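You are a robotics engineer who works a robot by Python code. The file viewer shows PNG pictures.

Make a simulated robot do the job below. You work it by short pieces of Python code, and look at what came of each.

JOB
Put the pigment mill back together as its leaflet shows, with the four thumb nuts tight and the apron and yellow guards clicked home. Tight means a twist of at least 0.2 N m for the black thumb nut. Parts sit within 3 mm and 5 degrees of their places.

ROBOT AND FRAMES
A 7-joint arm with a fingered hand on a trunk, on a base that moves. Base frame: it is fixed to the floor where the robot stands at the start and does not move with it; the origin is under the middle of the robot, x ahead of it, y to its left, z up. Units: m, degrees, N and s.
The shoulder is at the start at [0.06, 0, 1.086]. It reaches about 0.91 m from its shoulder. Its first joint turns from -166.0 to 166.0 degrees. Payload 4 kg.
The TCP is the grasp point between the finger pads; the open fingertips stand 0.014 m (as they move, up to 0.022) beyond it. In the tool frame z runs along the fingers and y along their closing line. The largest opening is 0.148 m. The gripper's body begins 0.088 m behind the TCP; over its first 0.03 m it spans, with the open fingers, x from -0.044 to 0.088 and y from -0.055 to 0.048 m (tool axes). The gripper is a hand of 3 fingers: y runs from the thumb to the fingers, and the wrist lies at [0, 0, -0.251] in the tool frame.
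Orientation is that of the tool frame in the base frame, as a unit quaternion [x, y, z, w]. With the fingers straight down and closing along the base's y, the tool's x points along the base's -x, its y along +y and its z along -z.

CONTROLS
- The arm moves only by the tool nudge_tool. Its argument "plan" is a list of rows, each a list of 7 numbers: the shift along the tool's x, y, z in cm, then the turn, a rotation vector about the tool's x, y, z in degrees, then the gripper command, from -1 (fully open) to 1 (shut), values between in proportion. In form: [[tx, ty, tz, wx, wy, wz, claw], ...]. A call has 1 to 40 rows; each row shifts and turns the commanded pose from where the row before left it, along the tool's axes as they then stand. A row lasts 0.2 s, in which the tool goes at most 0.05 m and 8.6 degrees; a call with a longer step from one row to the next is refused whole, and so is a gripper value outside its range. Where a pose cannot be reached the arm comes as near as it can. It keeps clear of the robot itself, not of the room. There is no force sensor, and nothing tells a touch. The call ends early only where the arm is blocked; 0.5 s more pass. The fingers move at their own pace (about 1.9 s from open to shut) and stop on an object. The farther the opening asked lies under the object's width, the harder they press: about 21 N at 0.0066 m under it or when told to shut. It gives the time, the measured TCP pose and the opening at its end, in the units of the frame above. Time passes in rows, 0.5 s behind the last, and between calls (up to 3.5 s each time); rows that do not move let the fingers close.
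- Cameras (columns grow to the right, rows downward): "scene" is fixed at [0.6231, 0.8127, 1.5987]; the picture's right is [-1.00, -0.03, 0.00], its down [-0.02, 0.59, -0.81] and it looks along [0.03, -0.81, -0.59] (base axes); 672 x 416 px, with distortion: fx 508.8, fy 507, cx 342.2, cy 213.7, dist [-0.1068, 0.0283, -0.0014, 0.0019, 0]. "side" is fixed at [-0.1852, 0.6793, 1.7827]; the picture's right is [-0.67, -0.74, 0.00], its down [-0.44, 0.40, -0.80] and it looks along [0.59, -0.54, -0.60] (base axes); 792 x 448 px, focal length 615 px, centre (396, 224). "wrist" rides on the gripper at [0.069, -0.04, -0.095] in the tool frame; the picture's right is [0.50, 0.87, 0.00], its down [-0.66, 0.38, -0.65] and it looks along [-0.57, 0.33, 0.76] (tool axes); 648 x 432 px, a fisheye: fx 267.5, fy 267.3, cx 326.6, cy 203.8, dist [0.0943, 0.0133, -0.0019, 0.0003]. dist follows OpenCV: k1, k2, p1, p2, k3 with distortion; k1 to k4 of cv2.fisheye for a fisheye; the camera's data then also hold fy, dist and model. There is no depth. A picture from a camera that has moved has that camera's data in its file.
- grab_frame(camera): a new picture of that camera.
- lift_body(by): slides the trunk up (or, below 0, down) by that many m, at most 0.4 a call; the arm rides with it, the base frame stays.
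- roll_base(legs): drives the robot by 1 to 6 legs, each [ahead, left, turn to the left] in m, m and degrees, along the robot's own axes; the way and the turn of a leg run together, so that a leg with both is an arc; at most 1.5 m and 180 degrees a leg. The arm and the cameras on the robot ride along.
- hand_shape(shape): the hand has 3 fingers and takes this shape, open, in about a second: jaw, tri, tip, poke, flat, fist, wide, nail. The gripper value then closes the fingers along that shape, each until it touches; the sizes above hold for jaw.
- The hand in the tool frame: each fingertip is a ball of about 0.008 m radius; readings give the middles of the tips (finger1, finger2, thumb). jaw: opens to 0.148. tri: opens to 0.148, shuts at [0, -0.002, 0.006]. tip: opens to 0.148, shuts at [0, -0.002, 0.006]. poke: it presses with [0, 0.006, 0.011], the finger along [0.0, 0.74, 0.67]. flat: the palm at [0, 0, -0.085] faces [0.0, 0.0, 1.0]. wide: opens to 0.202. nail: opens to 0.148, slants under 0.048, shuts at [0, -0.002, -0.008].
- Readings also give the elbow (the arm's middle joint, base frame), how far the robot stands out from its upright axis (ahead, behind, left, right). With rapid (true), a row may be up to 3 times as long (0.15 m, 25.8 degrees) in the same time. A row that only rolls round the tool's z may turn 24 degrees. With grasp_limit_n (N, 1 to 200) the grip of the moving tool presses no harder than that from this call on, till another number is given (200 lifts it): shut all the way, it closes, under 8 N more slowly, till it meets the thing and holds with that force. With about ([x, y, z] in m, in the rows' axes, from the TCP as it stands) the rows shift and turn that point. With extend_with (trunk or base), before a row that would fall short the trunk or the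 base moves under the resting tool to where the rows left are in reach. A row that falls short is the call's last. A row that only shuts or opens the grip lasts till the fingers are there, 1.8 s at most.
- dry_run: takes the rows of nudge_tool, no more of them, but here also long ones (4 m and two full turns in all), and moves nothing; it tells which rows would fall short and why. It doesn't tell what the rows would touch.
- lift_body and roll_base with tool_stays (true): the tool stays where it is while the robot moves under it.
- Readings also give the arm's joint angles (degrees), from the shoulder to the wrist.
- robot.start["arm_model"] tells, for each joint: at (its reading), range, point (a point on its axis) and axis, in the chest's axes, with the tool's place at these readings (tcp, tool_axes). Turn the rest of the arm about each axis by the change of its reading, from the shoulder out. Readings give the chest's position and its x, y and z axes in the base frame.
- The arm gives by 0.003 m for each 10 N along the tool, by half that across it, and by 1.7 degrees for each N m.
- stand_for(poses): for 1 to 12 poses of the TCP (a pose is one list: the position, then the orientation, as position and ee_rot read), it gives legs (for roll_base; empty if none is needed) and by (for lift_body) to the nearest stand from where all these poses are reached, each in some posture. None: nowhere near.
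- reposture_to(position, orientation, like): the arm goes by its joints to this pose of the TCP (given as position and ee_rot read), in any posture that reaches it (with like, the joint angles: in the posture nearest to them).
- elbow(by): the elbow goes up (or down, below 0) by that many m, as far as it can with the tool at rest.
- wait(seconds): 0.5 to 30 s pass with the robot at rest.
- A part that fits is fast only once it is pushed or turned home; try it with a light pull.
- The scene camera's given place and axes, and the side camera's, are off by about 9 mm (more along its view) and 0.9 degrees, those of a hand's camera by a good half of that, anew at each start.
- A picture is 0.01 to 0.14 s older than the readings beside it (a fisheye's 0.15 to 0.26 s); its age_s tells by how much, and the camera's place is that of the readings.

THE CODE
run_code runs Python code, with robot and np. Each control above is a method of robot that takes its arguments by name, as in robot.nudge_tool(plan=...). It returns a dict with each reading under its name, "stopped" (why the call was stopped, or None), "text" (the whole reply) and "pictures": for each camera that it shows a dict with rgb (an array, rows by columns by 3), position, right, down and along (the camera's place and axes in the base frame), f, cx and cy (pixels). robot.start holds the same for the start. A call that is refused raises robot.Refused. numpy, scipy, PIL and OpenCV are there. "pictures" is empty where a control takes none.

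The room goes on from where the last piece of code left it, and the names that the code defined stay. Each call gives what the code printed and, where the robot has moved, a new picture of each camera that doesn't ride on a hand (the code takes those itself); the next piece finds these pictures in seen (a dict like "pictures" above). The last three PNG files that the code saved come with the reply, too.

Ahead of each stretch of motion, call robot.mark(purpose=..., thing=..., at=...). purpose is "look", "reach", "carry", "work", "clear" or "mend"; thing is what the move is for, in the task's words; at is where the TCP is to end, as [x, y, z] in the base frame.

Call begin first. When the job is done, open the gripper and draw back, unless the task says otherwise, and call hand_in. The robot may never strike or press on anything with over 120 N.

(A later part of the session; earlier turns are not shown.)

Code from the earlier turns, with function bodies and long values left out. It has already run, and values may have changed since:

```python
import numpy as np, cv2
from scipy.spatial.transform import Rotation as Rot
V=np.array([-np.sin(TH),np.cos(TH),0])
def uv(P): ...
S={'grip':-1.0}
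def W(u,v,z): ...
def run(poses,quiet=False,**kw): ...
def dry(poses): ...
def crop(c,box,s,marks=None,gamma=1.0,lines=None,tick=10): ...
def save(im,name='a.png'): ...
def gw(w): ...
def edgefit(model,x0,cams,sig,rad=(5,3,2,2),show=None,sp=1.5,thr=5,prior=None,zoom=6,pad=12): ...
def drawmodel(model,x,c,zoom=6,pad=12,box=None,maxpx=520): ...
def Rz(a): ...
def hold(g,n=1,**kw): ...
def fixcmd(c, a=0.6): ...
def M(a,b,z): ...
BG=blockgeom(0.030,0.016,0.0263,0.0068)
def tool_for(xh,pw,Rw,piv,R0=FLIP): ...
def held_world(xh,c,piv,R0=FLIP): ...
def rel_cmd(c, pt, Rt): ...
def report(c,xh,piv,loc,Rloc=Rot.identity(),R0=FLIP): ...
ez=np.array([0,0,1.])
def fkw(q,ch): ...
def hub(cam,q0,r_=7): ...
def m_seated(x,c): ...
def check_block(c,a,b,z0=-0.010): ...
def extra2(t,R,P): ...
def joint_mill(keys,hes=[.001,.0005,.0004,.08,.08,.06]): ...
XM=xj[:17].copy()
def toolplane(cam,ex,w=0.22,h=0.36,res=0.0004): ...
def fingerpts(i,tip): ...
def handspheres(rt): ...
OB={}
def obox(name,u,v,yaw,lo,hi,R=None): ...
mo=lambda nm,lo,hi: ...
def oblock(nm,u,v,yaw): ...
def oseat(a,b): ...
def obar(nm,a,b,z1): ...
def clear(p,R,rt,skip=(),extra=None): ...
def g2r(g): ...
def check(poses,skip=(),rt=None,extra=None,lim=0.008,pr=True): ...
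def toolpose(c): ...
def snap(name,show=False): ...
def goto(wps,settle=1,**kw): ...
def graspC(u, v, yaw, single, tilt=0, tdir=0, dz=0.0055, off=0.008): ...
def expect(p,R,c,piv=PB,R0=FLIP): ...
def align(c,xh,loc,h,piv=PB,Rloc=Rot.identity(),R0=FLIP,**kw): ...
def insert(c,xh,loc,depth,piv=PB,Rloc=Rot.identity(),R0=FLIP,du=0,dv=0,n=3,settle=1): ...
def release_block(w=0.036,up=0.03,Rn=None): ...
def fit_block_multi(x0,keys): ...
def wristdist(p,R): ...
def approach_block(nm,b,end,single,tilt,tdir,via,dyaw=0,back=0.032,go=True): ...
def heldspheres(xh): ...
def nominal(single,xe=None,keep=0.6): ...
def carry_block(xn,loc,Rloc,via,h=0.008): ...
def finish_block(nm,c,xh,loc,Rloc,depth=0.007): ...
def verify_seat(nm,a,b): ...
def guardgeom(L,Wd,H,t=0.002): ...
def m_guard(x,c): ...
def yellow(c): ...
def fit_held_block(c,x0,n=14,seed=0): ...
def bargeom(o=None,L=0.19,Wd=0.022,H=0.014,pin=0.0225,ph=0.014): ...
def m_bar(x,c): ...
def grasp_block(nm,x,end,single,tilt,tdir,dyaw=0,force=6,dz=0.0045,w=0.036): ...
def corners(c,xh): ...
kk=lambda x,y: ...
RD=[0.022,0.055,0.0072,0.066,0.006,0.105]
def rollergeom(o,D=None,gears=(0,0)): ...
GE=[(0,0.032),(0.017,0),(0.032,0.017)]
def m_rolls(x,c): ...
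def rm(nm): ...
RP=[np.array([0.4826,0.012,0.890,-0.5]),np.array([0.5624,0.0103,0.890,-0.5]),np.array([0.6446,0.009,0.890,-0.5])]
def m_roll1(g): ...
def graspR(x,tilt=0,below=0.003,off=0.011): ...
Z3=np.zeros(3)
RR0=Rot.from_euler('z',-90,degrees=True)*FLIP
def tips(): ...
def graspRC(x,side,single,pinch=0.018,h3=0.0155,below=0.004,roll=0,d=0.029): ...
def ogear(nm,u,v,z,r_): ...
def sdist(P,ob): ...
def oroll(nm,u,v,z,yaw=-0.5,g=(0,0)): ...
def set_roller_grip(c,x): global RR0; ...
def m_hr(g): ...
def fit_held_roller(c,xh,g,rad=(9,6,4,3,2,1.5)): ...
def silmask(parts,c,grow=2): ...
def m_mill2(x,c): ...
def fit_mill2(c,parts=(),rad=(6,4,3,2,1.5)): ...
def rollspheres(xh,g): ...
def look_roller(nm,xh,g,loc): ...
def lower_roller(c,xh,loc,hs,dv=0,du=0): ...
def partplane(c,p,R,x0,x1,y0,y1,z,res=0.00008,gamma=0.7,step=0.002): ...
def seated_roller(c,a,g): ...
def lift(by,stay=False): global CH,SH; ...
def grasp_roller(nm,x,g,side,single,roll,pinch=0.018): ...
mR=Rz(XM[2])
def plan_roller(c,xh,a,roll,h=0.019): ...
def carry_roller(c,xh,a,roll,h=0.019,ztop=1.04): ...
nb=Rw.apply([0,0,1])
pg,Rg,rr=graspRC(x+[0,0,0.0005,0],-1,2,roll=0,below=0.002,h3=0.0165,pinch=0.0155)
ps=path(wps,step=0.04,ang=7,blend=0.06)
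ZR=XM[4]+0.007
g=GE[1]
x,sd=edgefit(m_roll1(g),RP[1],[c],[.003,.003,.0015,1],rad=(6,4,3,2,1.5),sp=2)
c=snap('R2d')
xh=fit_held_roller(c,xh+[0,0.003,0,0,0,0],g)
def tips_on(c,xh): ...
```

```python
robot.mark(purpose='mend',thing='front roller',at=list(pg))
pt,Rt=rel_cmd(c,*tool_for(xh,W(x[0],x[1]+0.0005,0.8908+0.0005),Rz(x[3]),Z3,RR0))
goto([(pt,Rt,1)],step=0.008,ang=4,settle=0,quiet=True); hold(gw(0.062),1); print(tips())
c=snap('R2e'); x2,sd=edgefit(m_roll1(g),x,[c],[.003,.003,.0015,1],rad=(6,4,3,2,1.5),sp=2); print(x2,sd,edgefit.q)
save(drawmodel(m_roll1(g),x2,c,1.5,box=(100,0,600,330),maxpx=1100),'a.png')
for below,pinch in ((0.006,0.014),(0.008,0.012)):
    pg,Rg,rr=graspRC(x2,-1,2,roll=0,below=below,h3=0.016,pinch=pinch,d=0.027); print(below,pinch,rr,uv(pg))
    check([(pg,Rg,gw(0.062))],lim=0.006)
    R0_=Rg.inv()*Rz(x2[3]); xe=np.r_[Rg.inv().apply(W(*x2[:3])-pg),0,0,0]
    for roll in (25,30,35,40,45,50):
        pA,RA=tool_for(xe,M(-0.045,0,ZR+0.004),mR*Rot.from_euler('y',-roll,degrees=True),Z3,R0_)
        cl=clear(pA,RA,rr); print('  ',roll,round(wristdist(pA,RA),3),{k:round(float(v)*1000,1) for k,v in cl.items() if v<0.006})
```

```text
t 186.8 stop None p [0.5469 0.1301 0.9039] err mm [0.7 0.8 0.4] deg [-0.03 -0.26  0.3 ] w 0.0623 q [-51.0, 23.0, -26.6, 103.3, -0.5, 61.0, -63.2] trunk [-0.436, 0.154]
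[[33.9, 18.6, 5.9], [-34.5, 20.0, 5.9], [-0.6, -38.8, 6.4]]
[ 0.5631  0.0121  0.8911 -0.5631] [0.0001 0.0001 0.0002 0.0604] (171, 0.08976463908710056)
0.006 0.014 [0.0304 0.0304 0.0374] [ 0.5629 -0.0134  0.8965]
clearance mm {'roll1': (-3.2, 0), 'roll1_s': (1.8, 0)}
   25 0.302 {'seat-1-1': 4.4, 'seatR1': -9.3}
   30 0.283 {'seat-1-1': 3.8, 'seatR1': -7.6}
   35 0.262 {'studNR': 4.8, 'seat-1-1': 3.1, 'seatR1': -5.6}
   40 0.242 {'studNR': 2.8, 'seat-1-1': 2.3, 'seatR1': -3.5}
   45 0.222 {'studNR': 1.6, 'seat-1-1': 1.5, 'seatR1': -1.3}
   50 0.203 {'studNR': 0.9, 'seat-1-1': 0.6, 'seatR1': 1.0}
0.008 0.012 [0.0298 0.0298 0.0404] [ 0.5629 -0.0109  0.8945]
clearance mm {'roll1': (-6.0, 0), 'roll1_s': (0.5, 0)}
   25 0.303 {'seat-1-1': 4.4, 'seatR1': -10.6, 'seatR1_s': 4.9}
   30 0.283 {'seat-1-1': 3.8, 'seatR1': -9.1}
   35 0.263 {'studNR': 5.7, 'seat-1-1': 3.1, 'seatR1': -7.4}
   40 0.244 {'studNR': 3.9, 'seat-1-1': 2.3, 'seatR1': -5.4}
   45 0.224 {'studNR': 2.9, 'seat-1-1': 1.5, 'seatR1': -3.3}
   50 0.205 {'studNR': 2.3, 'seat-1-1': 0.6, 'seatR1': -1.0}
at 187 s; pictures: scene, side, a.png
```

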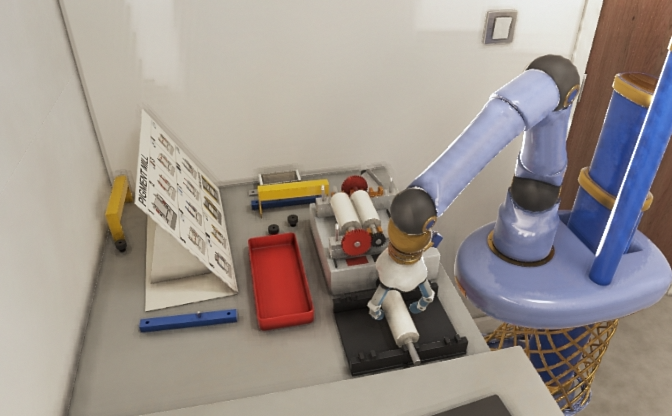

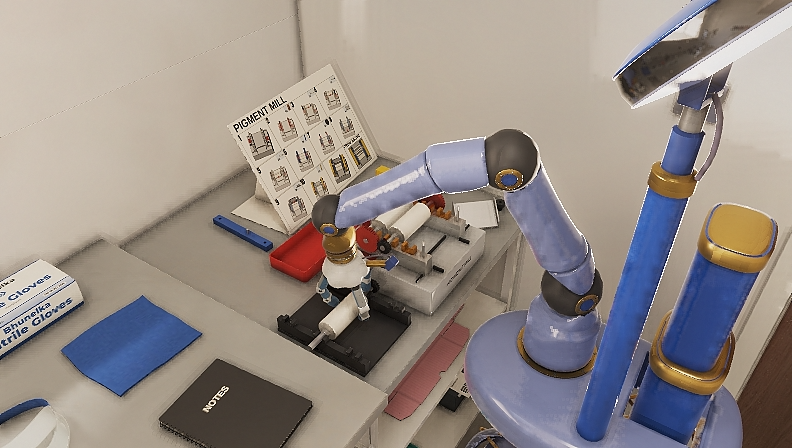

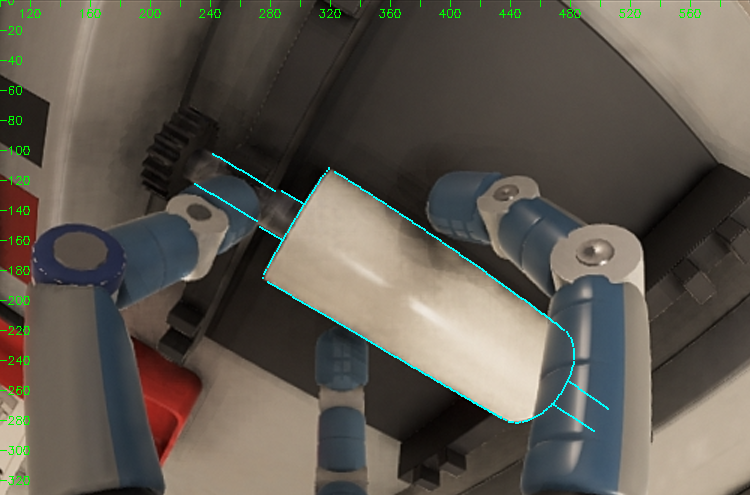

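```python
oroll('roll1',x2[0],x2[1],x2[2],x2[3],GE[1])
for below,pinch,h3 in ((0.007,0.014,0.016),(0.007,0.017,0.0155),(0.006,0.016,0.0155)):
    pg,Rg,rr=graspRC(x2,-1,2,roll=0,below=below,h3=h3,pinch=pinch,d=0.0275); print(below,pinch,rr,uv(pg),np.degrees(np.arccos(-Rg.apply([0,0,1])[2])))
    for rt_ in (rr,0.043):
        P,r_=handspheres(rt_); dd=sdist(pg+Rg.apply(P),OB['roll1'])-r_; n=(len(P)-9)//3; print(np.round(dd[:3*n].reshape(3,n)[:,:6]*1000,1).tolist())
    check([(pg,Rg,gw(0.070))],lim=0.012)
```

```text
0.007 0.014 [0.0307 0.0307 0.0377] [ 0.5629 -0.0134  0.8957] 25.695536121449475
[[-3.6, -1.9, 0.1, 2.2, 4.5, 7.0], [-3.6, -1.9, 0.1, 2.2, 4.5, 7.0], [-2.3, -2.9, -3.0, -1.0, 2.0, 5.5]]
[[7.4, 8.6, 10.0, 11.7, 13.4, 15.4], [7.4, 8.6, 10.0, 11.7, 13.4, 15.4], [2.5, 1.7, 1.9, 3.3, 5.7, 8.6]]
clearance mm {'roll1': (1.7, 0), 'roll1_s': (3.1, 0)}
0.007 0.017 [0.0307 0.0307 0.0348] [ 0.5629 -0.0162  0.8959] 26.667273690406606
[[-3.6, -1.9, 0.1, 2.2, 4.5, 7.0], [-3.6, -1.9, 0.1, 2.2, 4.5, 7.0], [-2.3, -2.9, -3.0, -1.2, 1.9, 5.3]]
[[7.4, 8.6, 10.1, 11.7, 13.4, 15.4], [7.4, 8.6, 10.1, 11.7, 13.4, 15.4], [5.0, 4.2, 4.4, 5.7, 7.8, 10.4]]
clearance mm {'roll1': (4.2, 0), 'roll1_s': (4.0, 0)}
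0.006 0.016 [0.031  0.031  0.0351] [ 0.5629 -0.0156  0.8967] 25.146877710113998
[[-3.6, -1.8, 0.3, 2.5, 4.9, 7.4], [-3.6, -1.8, 0.3, 2.5, 4.9, 7.4], [-2.3, -2.8, -2.9, -1.0, 2.1, 5.5]]
[[7.1, 8.4, 9.9, 11.6, 13.5, 15.5], [7.1, 8.4, 9.9, 11.6, 13.5, 15.5], [4.8, 4.1, 4.3, 5.6, 7.8, 10.4]]
clearance mm {'roll1': (4.1, 0), 'roll1_s': (3.6, 0)}
at 187 s; pictures: none, as the robot has not moved
```

```python
robot.mark(purpose='mend',thing='front roller',at=list(pg))
pg,Rg,rr=graspRC(x2,-1,2,roll=0,below=0.0072,h3=0.0158,pinch=0.0165,d=0.0275)
pt,Rt=rel_cmd(c,pg,Rg)
goto([(pt,Rt,gw(0.067))],step=0.008,ang=4,settle=0,quiet=True); hold(1,1,grasp_limit_n=200,quiet=True); hold(1,1,quiet=True); print(S['r']['width'],tips())
c=snap('R2f'); xe=set_roller_grip(c,x2); xh=fit_held_roller(c,xe,g); print(tips_on(c,xh))
robot.mark(purpose='carry',thing='front roller',at=list(M(-0.05,-0.03,0.975)))
goto([(S['cp']+0.025*ez,S['cR'],1)],step=0.011,settle=1,quiet=True)
c=snap('R2g'); print(tips()); xh=fit_held_roller(c,xh,g); print(tips_on(c,xh)); save(drawmodel(m_hr(g),xh,c,1.5,box=(50,0,600,330),maxpx=1100),'a.png')
```

```text
0.0492 [[25.8, 16.0, 5.2], [-26.2, 13.7, 5.0], [0.4, -31.2, 5.8]]
held [  0.5679  28.8466 -10.0505] [ 0.0951 -0.0735  0.1252] (117, 0.0792768330875669) sd [0.1283 0.1075 0.2194] world [0.5624 0.0134 0.8913] axis [ 0.0112  0.9999 -0.0017]
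[[-25.2695 -18.2967  -7.8073]
 [ 26.7339 -20.286   -6.7998]
 [  0.1918 -60.802   12.6471]]
[[25.8, 17.3, 6.0], [-26.5, 17.0, 6.0], [-0.6, -29.9, 4.2]]
held [ 0.6141 31.0895 -8.2357] [ 3.0987 -0.162  -0.042 ] (137, 0.10252789827102114) sd [0.1306 0.0955 0.2216] world [0.5613 0.0159 0.9138] axis [ 0.0082  0.9981 -0.0618]
[[-25.2821 -18.2349  -7.4456]
 [ 27.0166 -18.7005  -7.5326]
 [  1.0434 -60.8861  12.9475]]
at 192 s; pictures: scene, side, a.png
```

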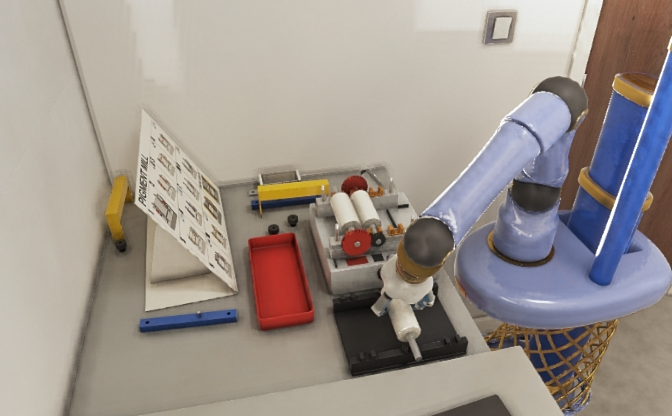

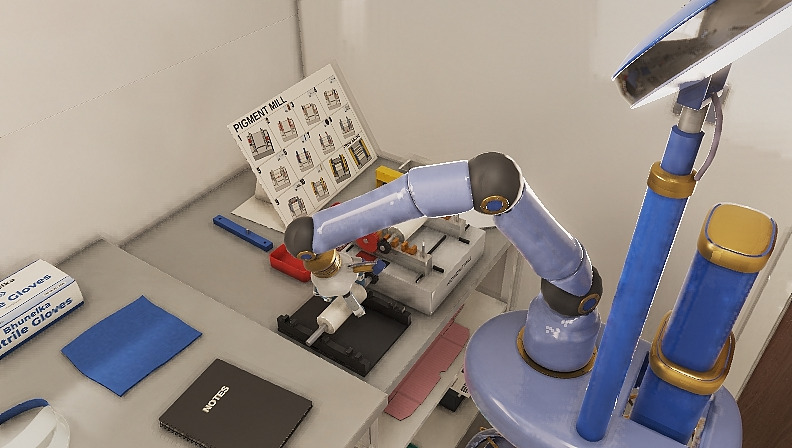

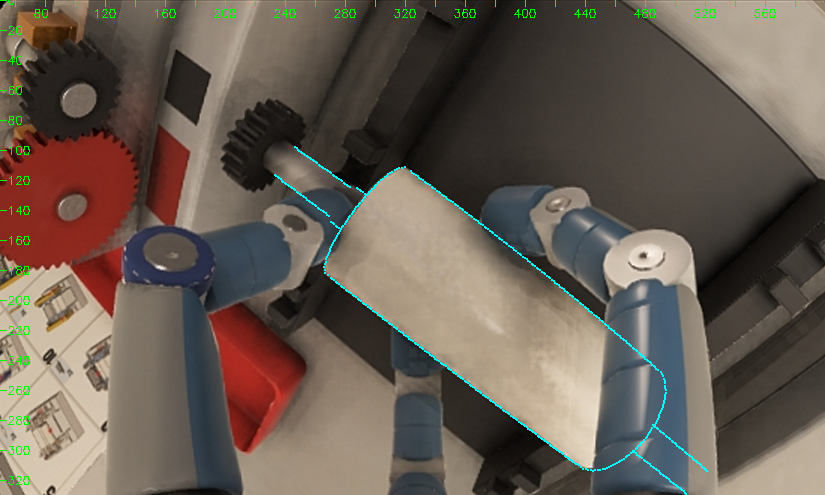

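```python
rm('roll1'); rt=np.array([0.031,0.0315,0.030])
for roll in (40,45,48):
    Rw=mR*Rot.from_euler('y',-roll,degrees=True)
    for h in (0.004,0.007):
        pA,RA=tool_for(xh,M(-0.045,0,ZR+h),Rw,Z3,RR0); cl=clear(pA,RA,rt); print(roll,h,round(wristdist(pA,RA),3),{k:round(float(v)*1000,1) for k,v in cl.items() if v<0.006})
    ps=carry_roller(c,xh,-0.045,roll,h=0.022); check(ps,skip=('cradle',),rt=rt,extra=rollspheres(xh,g),lim=0.012)
    dry(ps+[(ps[-1][0]-0.018*ez,ps[-1][1],1)])
```

```text
40 0.004 0.243 {'studNR': 0.4, 'seat-1-1': 0.0, 'seatR1': -4.3}
40 0.007 0.244 {'studNR': 1.9, 'seat-1-1': 2.5, 'seatR1': -2.2}
clearance mm {'studNR': (10.6, 15), 'seat-11': (8.1, 15), 'seat-1-1': (7.8, 15), 'seatR1': (4.7, 15), 'seatR1_g-1': (0.2, 15)}
dry: would fall short: row 16, 17 (row 16: joint 4 at its end (1 is at the shoulder); short by 0.006 m and 0.0 degrees; the last pose is in reach with the trunk moved by -0.05 m; with extend_with the robot looks for a place from which the rows are in reach)
fingertips at the last pose, as now bent (base frame): [[0.552, -0.113, 0.947], [0.59, -0.104, 0.981], [0.569, -0.152, 0.979]]
45 0.004 0.222 {'studNR': -1.3, 'seat-1-1': -0.5, 'seatR1': -1.9}
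45 0.007 0.224 {'studNR': -0.3, 'seat-1-1': 1.9, 'seatR1': 0.2}
clearance mm {'studNR': (8.1, 15), 'seat-11': (8.1, 15), 'seat-1-1': (7.8, 15), 'seatR1': (4.7, 15), 'seatR1_g-1': (0.4, 15)}
dry: would fall short: row 15, 16, 17 (row 15: joint 4 at its end (1 is at the shoulder); short by 0.02 m and 0.0 degrees; the last pose is in reach with the trunk moved by -0.1 m; with extend_with the robot looks for a place from which the rows are in reach)
fingertips at the last pose, as now bent (base frame): [[0.554, -0.112, 0.946], [0.589, -0.104, 0.983], [0.568, -0.152, 0.979]]
48 0.004 0.21 {'studNR': -1.8, 'seat-1-1': -0.8, 'seatR1': -0.5}
48 0.007 0.212 {'studNR': -1.1, 'seat-1-1': 1.5, 'seatR1': 1.7}
clearance mm {'studNR': (6.6, 15), 'seat-11': (8.1, 15), 'seat-1-1': (7.8, 15), 'seatR1': (4.7, 15), 'seatR1_g-1': (0.6, 15)}
dry: would fall short: row 14, 15, 16, 17 (row 14: joint 4 at its end (1 is at the shoulder); short by 0.008 m and 1.0 degrees; the last pose is in reach with the trunk moved by -0.1 m; with extend_with the robot looks for a place from which the rows are in reach)
fingertips at the last pose, as now bent (base frame): [[0.555, -0.112, 0.946], [0.588, -0.104, 0.984], [0.568, -0.153, 0.978]]
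at 192 s; pictures: scene, side
```

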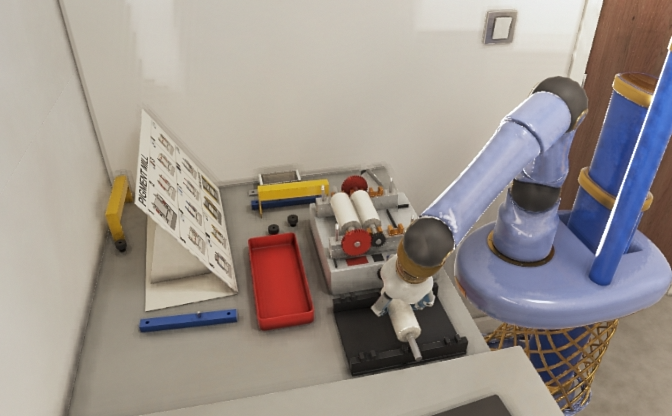

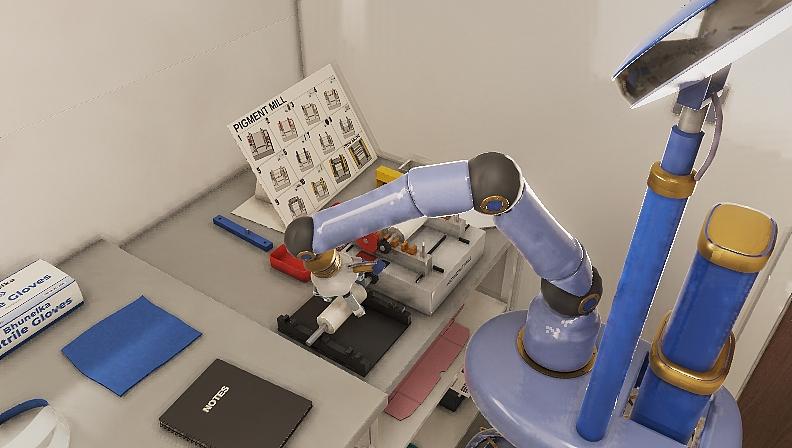

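```python
ps=carry_roller(c,xh,-0.045,37.5,h=0.023); t=dry(ps+[(ps[-1][0]-0.018*ez,ps[-1][1],1)])
if 'every row' in t:
    run(ps+[ps[-1]]*2); loc=np.array([-0.045,0,ZR]); print(tips()); c,xh,d=look_roller('R2h',xh,g,loc); print(tips_on(c,xh))
```

```text
dry: would fall short: row 17 (row 17: joint 4 at its end (1 is at the shoulder); short by 0.007 m and 0.0 degrees; the last pose is in reach with the trunk moved by -0.05 m; with extend_with the robot looks for a place from which the rows are in reach)
fingertips at the last pose, as now bent (base frame): [[0.551, -0.113, 0.949], [0.591, -0.103, 0.981], [0.57, -0.152, 0.981]]
at 192 s; pictures: scene, side
```

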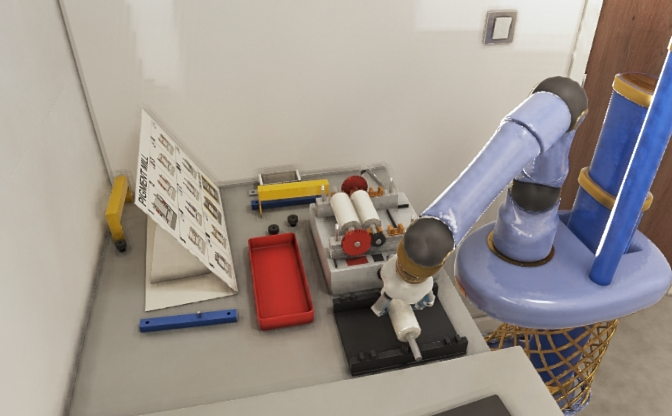

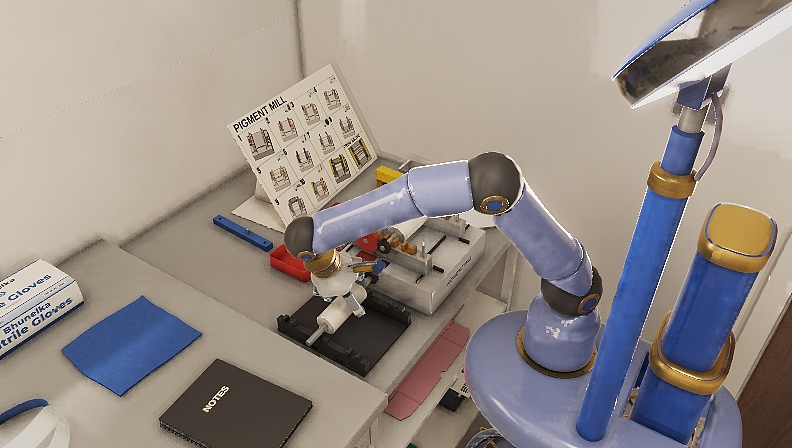

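```python
print(S['r']['text']); print(OB['table'], uv(OB['table'][0]))
save(crop(seen['side'],(400,250,700,448),4),'a.png'); save(crop(seen['scene'],(400,170,672,416),4),'b.png')
```

```text
t: 191.9
position: [0.5447, 0.1362, 0.9208]
ee_rot: [-0.127, 0.964, -0.232, 0.029]
width: 0.0482
shape: jaw
fingertips: [[0.0258, 0.0173, 0.006], [-0.0265, 0.017, 0.006], [-0.0006, -0.0299, 0.0042]]
joint angles: [-57.2, 30.2, -27.8, 93.9, -9.6, 73.9, -54.4]
elbow: [0.2956, 0.0472, 1.2717]
joints allow a turn about the tool's z of: [290.0, -130.0]
trunk travel left (down, up): [-0.436, 0.154]
robot x, y, heading: [0.1648, -0.1521, 15.5]
stands out: [0.51, 0.32, 0.354, 0.317]
chest position: [0.1635, -0.1528, 1.0008]
chest axes: [[0.9628, 0.2701, -0.0004], [-0.2701, 0.9628, -0.0004], [0.0003, 0.0005, 1.0]]
(array([0., 0., 0.]), Rotation.from_matrix(array([[ 0.9632, -0.2689,  0.    ],
                            [ 0.2689,  0.9632,  0.    ],
                            [ 0.    ,  0.    ,  1.    ]])), array([ 0.39, -0.7 ,  0.5 ]), array([1.3   , 0.105 , 0.8495])) [0. 0. 0.]
at 192 s; pictures: a.png, b.png
```

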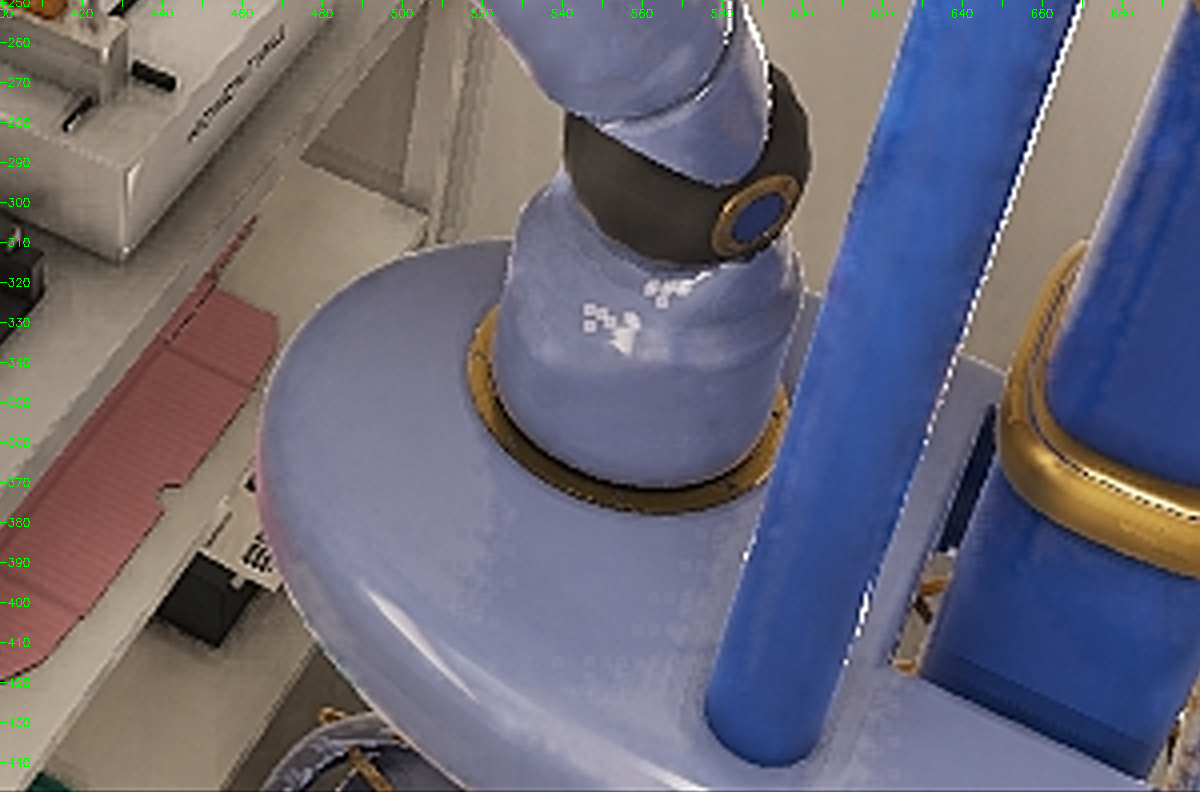

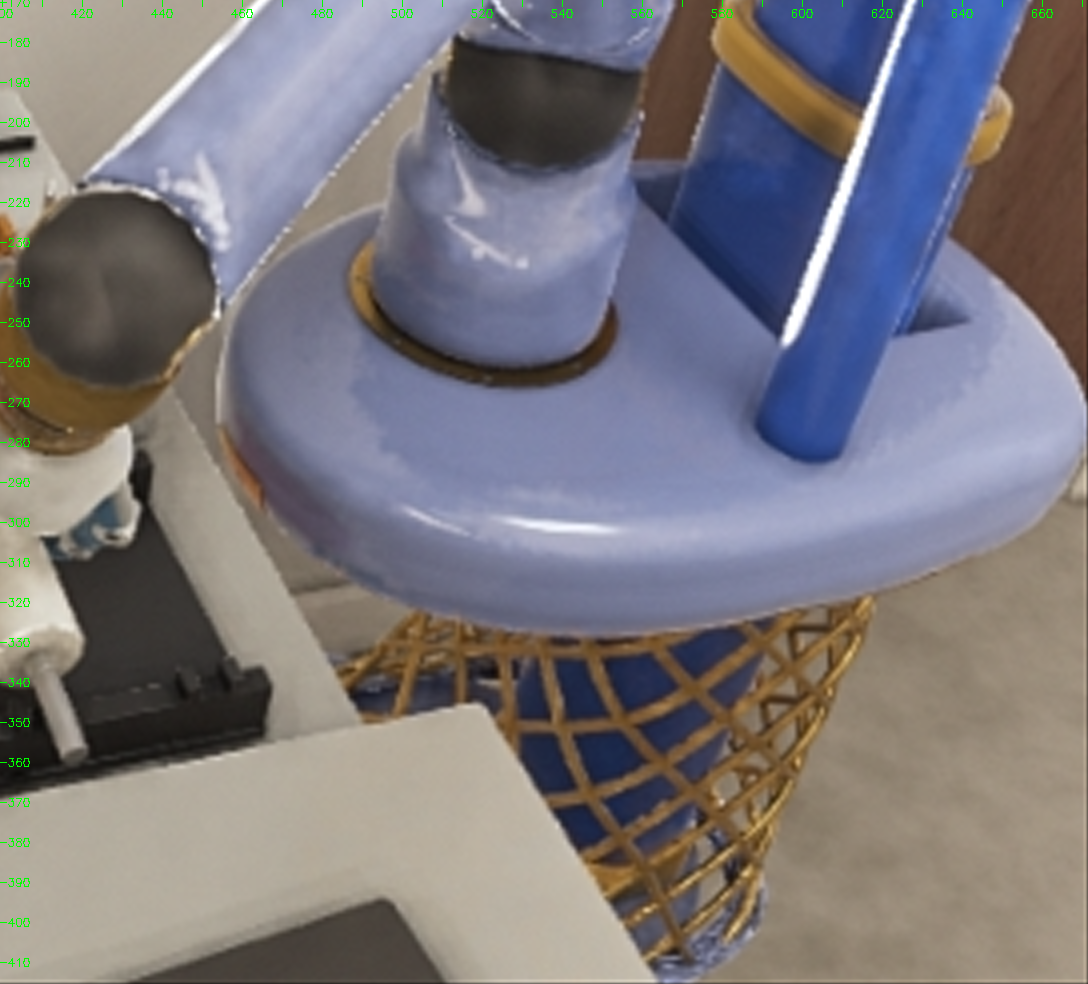

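```python
robot.mark(purpose='carry',thing='front roller',at=list(M(-0.05,-0.03,0.975)))
lift(-0.07,stay=True)
c=snap('R2h'); print(tips()); xh=fit_held_roller(c,xh,g); print(tips_on(c,xh)); print((c['P']-c['cp'])*1000)
for roll in (43,41,39):
    ps=carry_roller(c,xh,-0.045,roll,h=0.023); t=dry(ps+[(ps[-1][0]-0.020*ez,ps[-1][1],1)])
    if 'every row' in t: break
print(roll)
if 'every row' in t:
    run(ps+[ps[-1]]*2); loc=np.array([-0.045,0,ZR]); print(tips()); c,xh,d=look_roller('R2i',xh,g,loc); print(tips_on(c,xh))
```

```text
t 193.7 stop None p [0.5463 0.1358 0.921 ] err mm [ 0.6 -0.3  0.9] deg [-0.18 -0.05  0.28] w 0.0477 q [-58.7, 26.1, -30.4, 87.4, -10.4, 83.9, -57.5] trunk [-0.366, 0.224]
[0.1633, -0.1534, 0.9323] [ 0.1637 -0.153   0.9312]
[[25.8, 18.1, 6.4], [-26.0, 17.1, 5.6], [0.2, -28.9, 3.6]]
held [ 0.4032 32.6841 -8.1205] [ 3.483  -0.0802  0.2003] (139, 0.08782989675415104) sd [0.1264 0.1263 0.2177] world [0.5624 0.0167 0.9135] axis [ 0.0125  0.9976 -0.0687]
[[-25.4151 -19.1386  -7.5047]
 [ 26.3898 -19.7022  -6.6063]
 [  0.3119 -61.2328  13.4333]]
[ 0.3669 -0.3863  1.1295]
dry: every row is in reach
fingertips at the last pose, as now bent (base frame): [[0.551, -0.113, 0.945], [0.588, -0.104, 0.981], [0.567, -0.152, 0.978]]
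43
t 197.5 stop None p [ 0.5634 -0.1232  0.9904] err mm [-1.6  0.2 -1.4] deg [-0.28 -0.23  0.29] w 0.0468 q [-53.3, -37.2, -28.9, 140.8, -68.0, 62.4, -25.6] trunk [-0.366, 0.224]
[[28.2, 18.4, 6.2], [-23.7, 18.2, 5.5], [0.7, -28.0, 3.8]]
held [ 3.4087 33.0389 -9.4532] [ 2.9647 -1.0189 -2.0915] (135, 0.10775908867648075) sd [0.1317 0.0951 0.226 ] world [ 0.5104 -0.2368  0.9855] axis [-0.0309  0.9993 -0.0221]
mill [-1.6131  1.3737] 0.14747701406471947 -0.17615182676751692 [-0.228  -0.3275] (345, 0.19604380335494798)
part vs seat mm [-2.74 -0.2  20.31] deg [ -0.14 -42.59   2.54]
[[-25.6226 -18.6232  -8.4016]
 [ 26.2365 -20.7243  -7.7989]
 [  0.1407 -61.285   12.3638]]
at 197 s; pictures: scene, side, a.png
```

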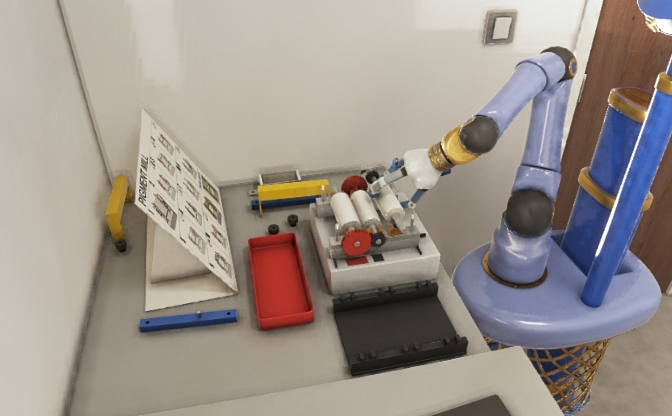

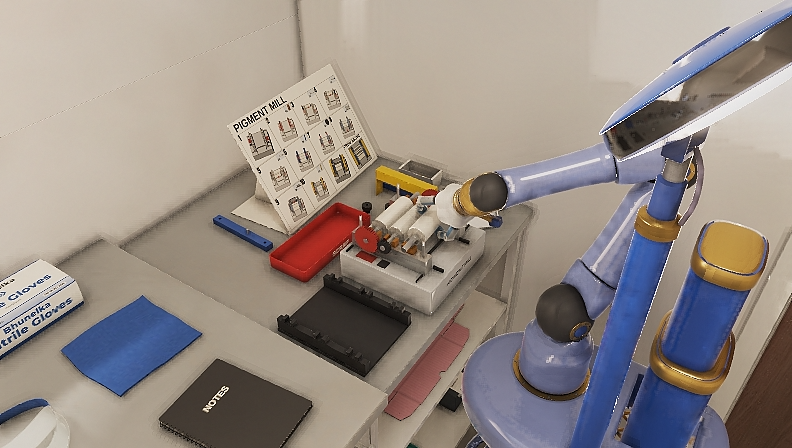

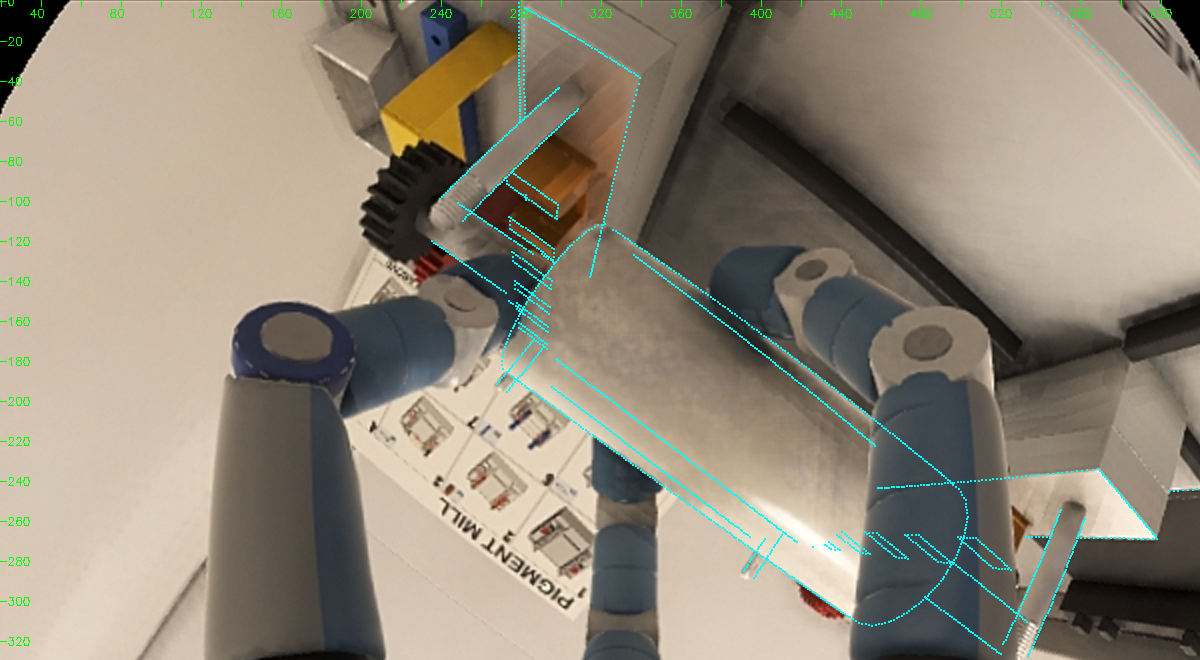

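```python
robot.mark(purpose='carry',thing='front roller',at=list(M(-0.05,-0.03,0.975)))
lower_roller(c,xh,loc,[0.021,0.019,0.016,0.012,0.009,0.0065,0.005,0.005,0.005],dv=-0.0004,du=-0.0003)
print(tips()); c,xh,d=look_roller('R2j',xh,g,loc); print((c['P']-c['cp'])*1000)
```

```text
t 199.3 stop None p [ 0.5643 -0.1239  0.9772] err mm [-1.9 -0.5  1.3] deg [-0.03 -0.57  0.07] w 0.047 q [-53.5, -35.3, -30.3, 142.2, -69.4, 60.9, -20.6] trunk [-0.366, 0.224]
[[26.6, 18.1, 5.6], [-24.5, 17.0, 5.7], [-0.2, -29.2, 4.8]]
held [ 3.1479 32.624  -9.8431] [ 2.3918 -0.8997 -1.8909] (106, 0.09960524931407466) sd [0.1443 0.0841 0.2592] world [ 0.5128 -0.2372  0.9731] axis [0.0073 0.9999 0.0081]
mill [-2.0279  1.6772] -0.06893171994042746 -0.40046775920940564 [-0.4093 -0.1513] (310, 0.217600967119147)
part vs seat mm [-0.04 -1.05  7.97] deg [  0.94 -43.17  -0.06]
[-1.2805 -0.3251  1.4701]
at 199 s; pictures: scene, side, a.png
```

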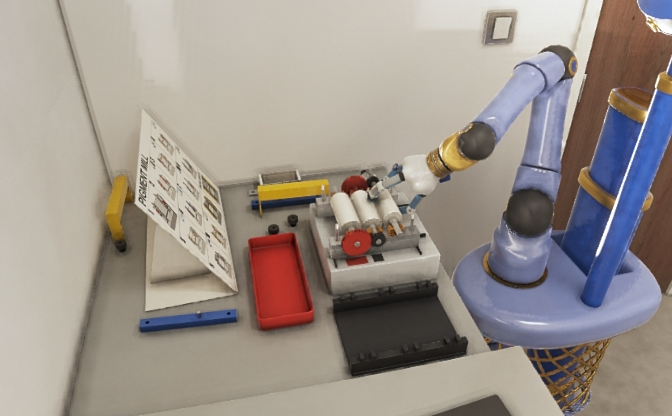

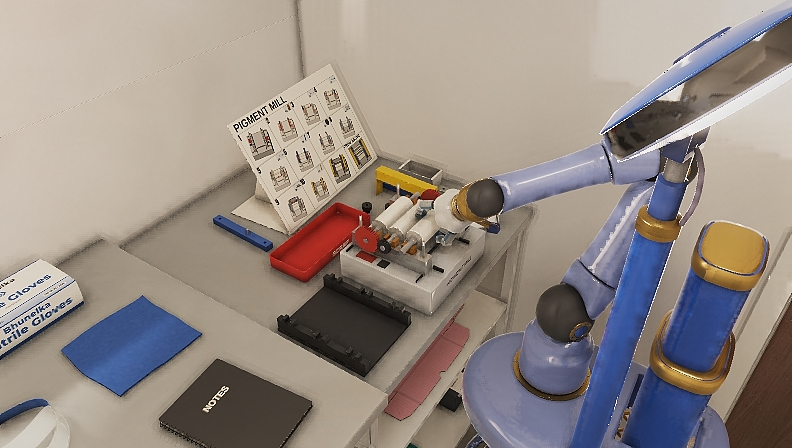

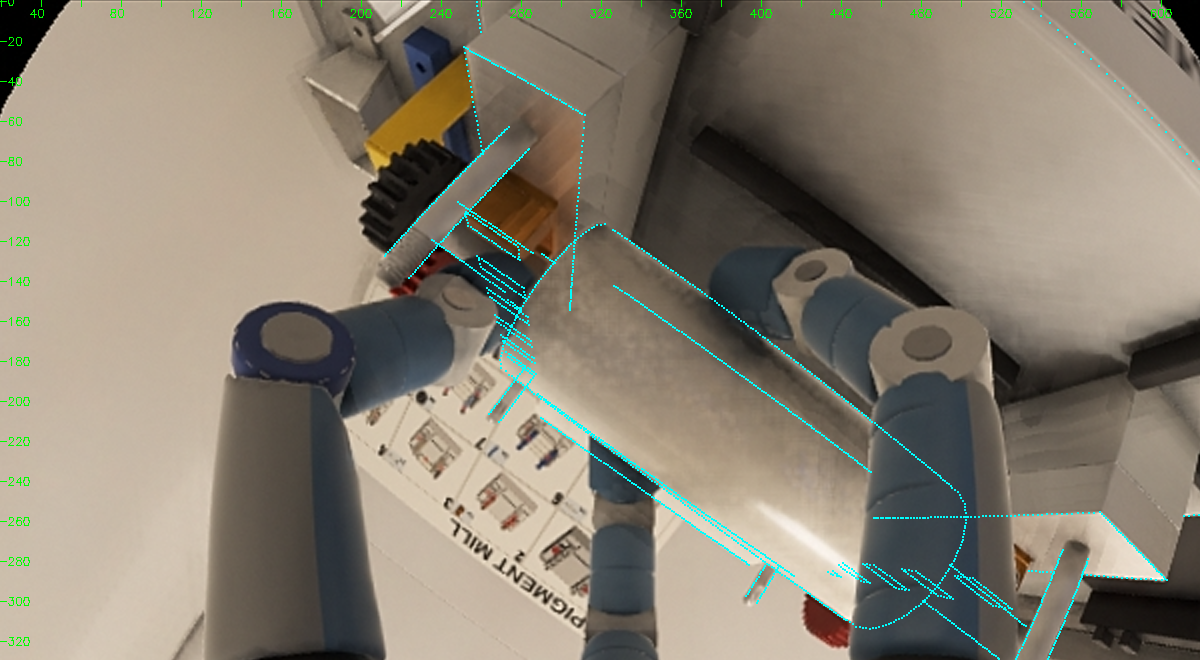

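```python
print(RD,BG[1])
mp,mR_=c['mill']; T=c['P']+c['Rt'].apply(np.array(S['r']['fingertips'])); Tm=mR_.inv().apply(T-mp)-[0,0,ZR]; print(Tm*1000, np.hypot(Tm[1,0],Tm[1,2])*1000)
p,R=held_world(xh,c,Z3,RR0)
for y in (-0.067,0.067): print((mR_.inv().apply(p+R.apply([0,y,0])-mp)-[-0.045,0,ZR])*1000)
save(crop(c,(190,60,330,200),7),'a.png'); save(crop(c,(470,200,620,340),7),'b.png'); save(crop(seen['scene'],(330,160,430,260),9),'c.png')
```

```text
[0.022, 0.055, 0.0072, 0.066, 0.006, 0.105] [((-0.015, -0.008, 0), (-0.008199999999999999, 0.008, 0.0263)), ((0.008199999999999999, -0.008, 0), (0.015, 0.008, 0.0263)), ((-0.015, -0.008, 0), (0.015, 0.008, 0.013300000000000001))]
[[-57.0748 -19.4316 -14.7615]
 [-20.0331 -22.7877  20.2967]
 [-52.2539 -63.6874  16.4532]] 28.51803475449078
[  0.2867 -68.0382   6.9439]
[-0.3711 65.9445  8.993 ]
at 199 s; pictures: a.png, b.png, c.png
```

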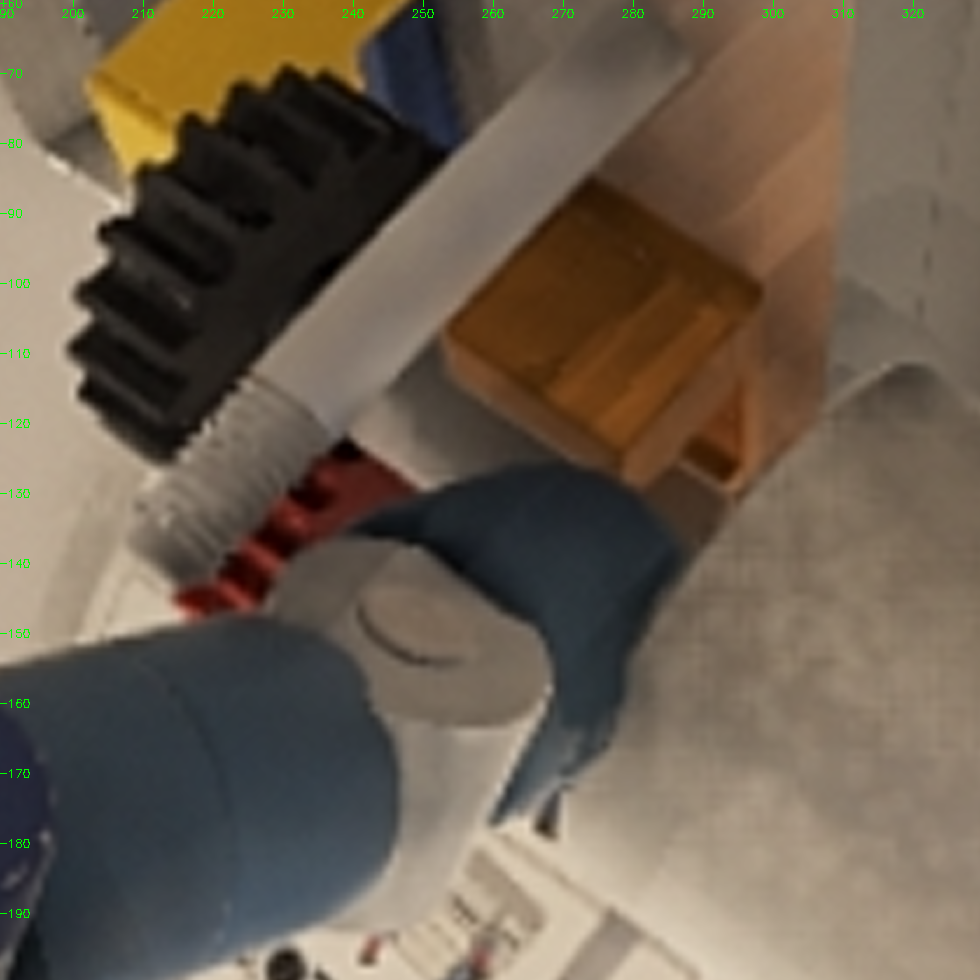

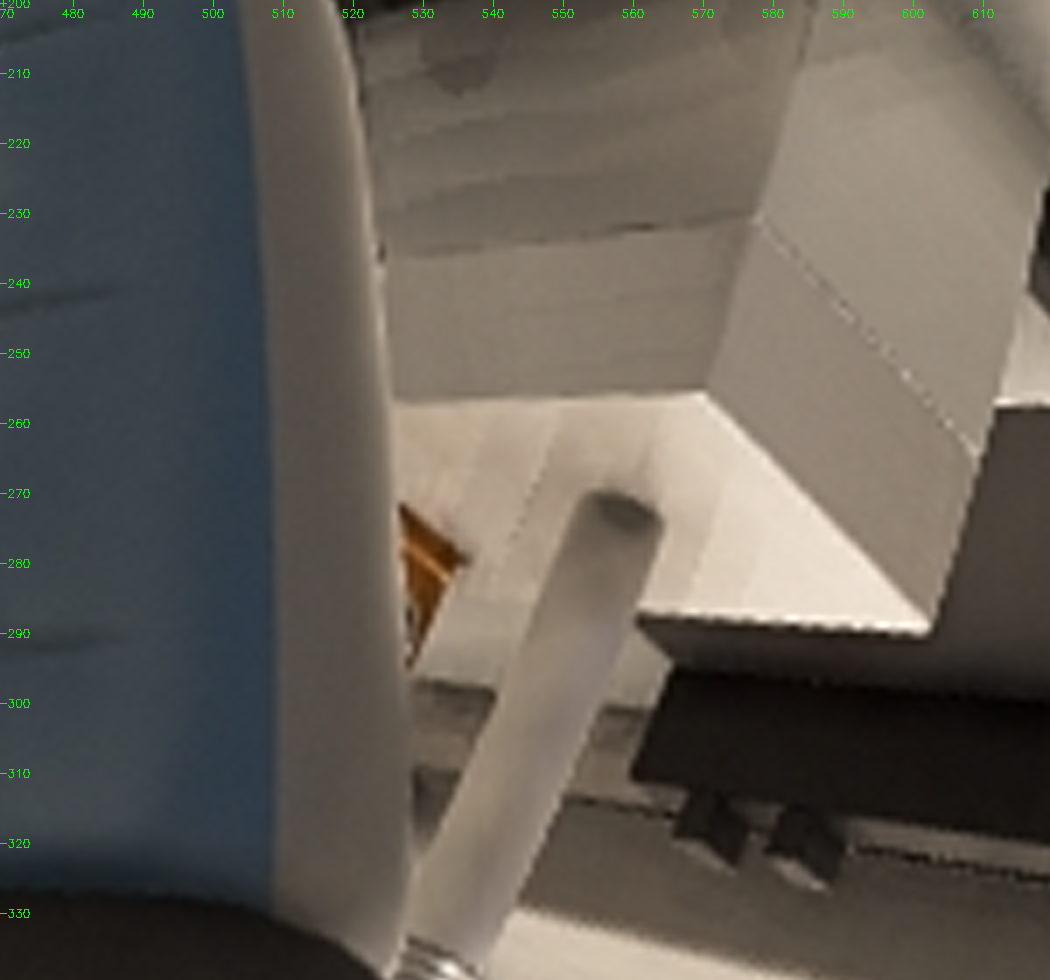

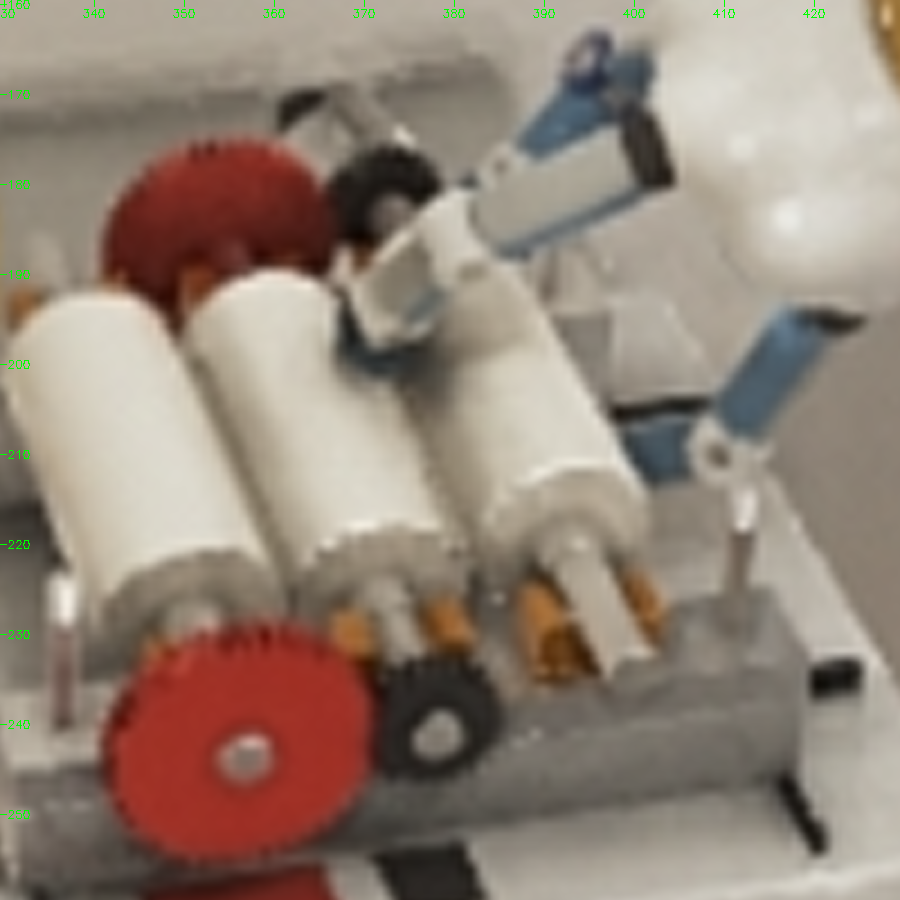

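```python
run([(S['cp']+0.0005*V+0.0008*ez,S['cR'],1)],quiet=True)
robot.mark(purpose='clear',thing='front roller',at=list(S['cp']+0.05*nb))
hold(gw(0.053),1); print(tips())
c=snap('R2k'); fit_mill2(c); im=seated_roller(c,-0.045,GE[1]); save(im,'a.png')
```

```text
t 200.7 stop None p [ 0.564  -0.1239  0.977 ] err mm [-2.1 -1.   0.3] deg [ 0.11 -0.47 -0.01] w 0.0525 q [-53.5, -35.4, -30.4, 142.1, -69.1, 61.0, -20.8] trunk [-0.366, 0.224]
[[31.3, 18.3, 7.2], [-26.4, 18.4, 4.6], [0.0, -30.8, 5.8]]
mill [-2.0515  0.8449] -0.13830135019439893 -0.30256880969387767 [-0.4199 -0.1497] (550, 0.19775246187492246)
roller in mill mm [-0.8372 -0.8321  8.1234] [ 1.5897 -0.0857] (71, 0.2771239902837108)
at 201 s; pictures: scene, side, a.png
```

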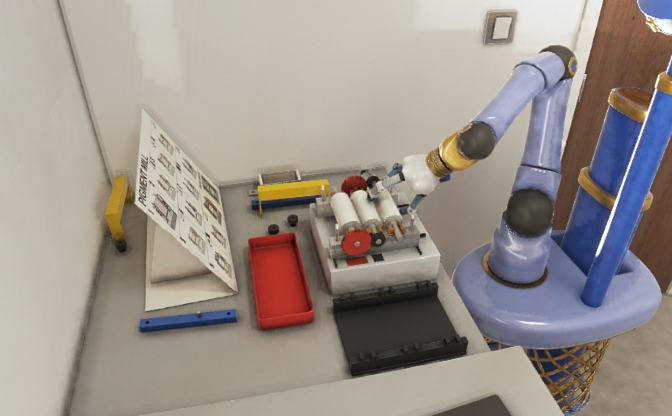

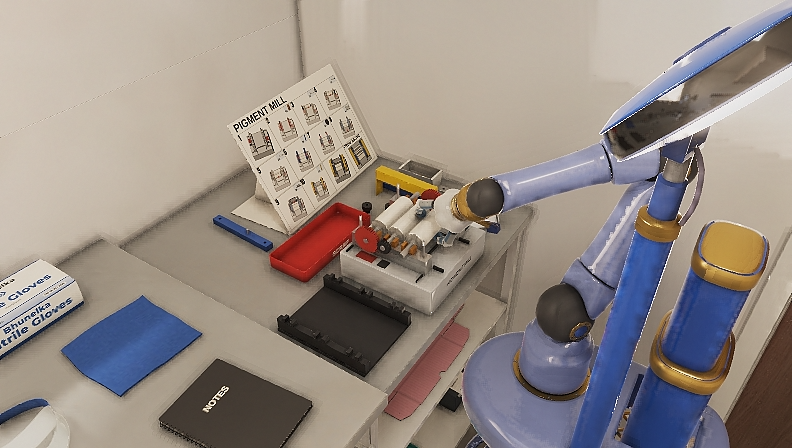

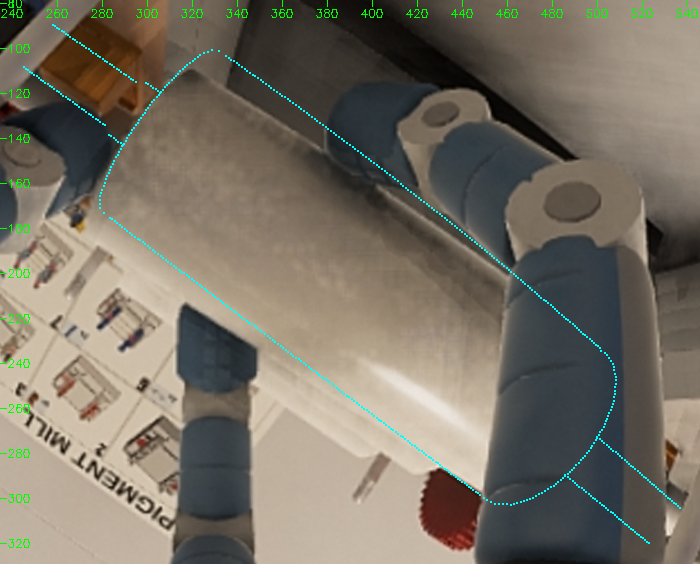

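```python
xh2=fit_held_roller(c,xh,g); d=report(c,xh2,Z3,loc,R0=RR0); print(tips_on(c,xh2))
p,R=held_world(xh2,c,Z3,RR0); mp,mR_=c['mill']
for y in (-0.067,0.067): print((mR_.inv().apply(p+R.apply([0,y,0])-mp)-[-0.045,0,ZR])*1000)
save(drawmodel(m_hr(g),xh2,c,2,box=(150,40,620,330),maxpx=1200),'a.png'); save(crop(c,(190,60,330,200),7),'b.png'); save(crop(seen['scene'],(330,160,430,260),9),'c.png')
```

```text
held [  9.4289  32.3847 -17.5048] [ 1.277  -2.189  -5.0146] (118, 0.18250652255132727) sd [0.1604 0.0895 0.352 ] world [ 0.5032 -0.2346  0.9742] axis [-0.0479  0.9987 -0.0147]
part vs seat mm [-9.66  2.14  8.95] deg [  0.92 -42.91   3.51]
[[-23.992  -21.0781 -16.3447]
 [ 33.547  -25.4787 -13.9044]
 [  2.8613 -67.6751   6.0177]]
[ -5.5554 -64.7301   9.4388]
[-13.7738  69.0141   8.4692]
at 201 s; pictures: a.png, b.png, c.png
```

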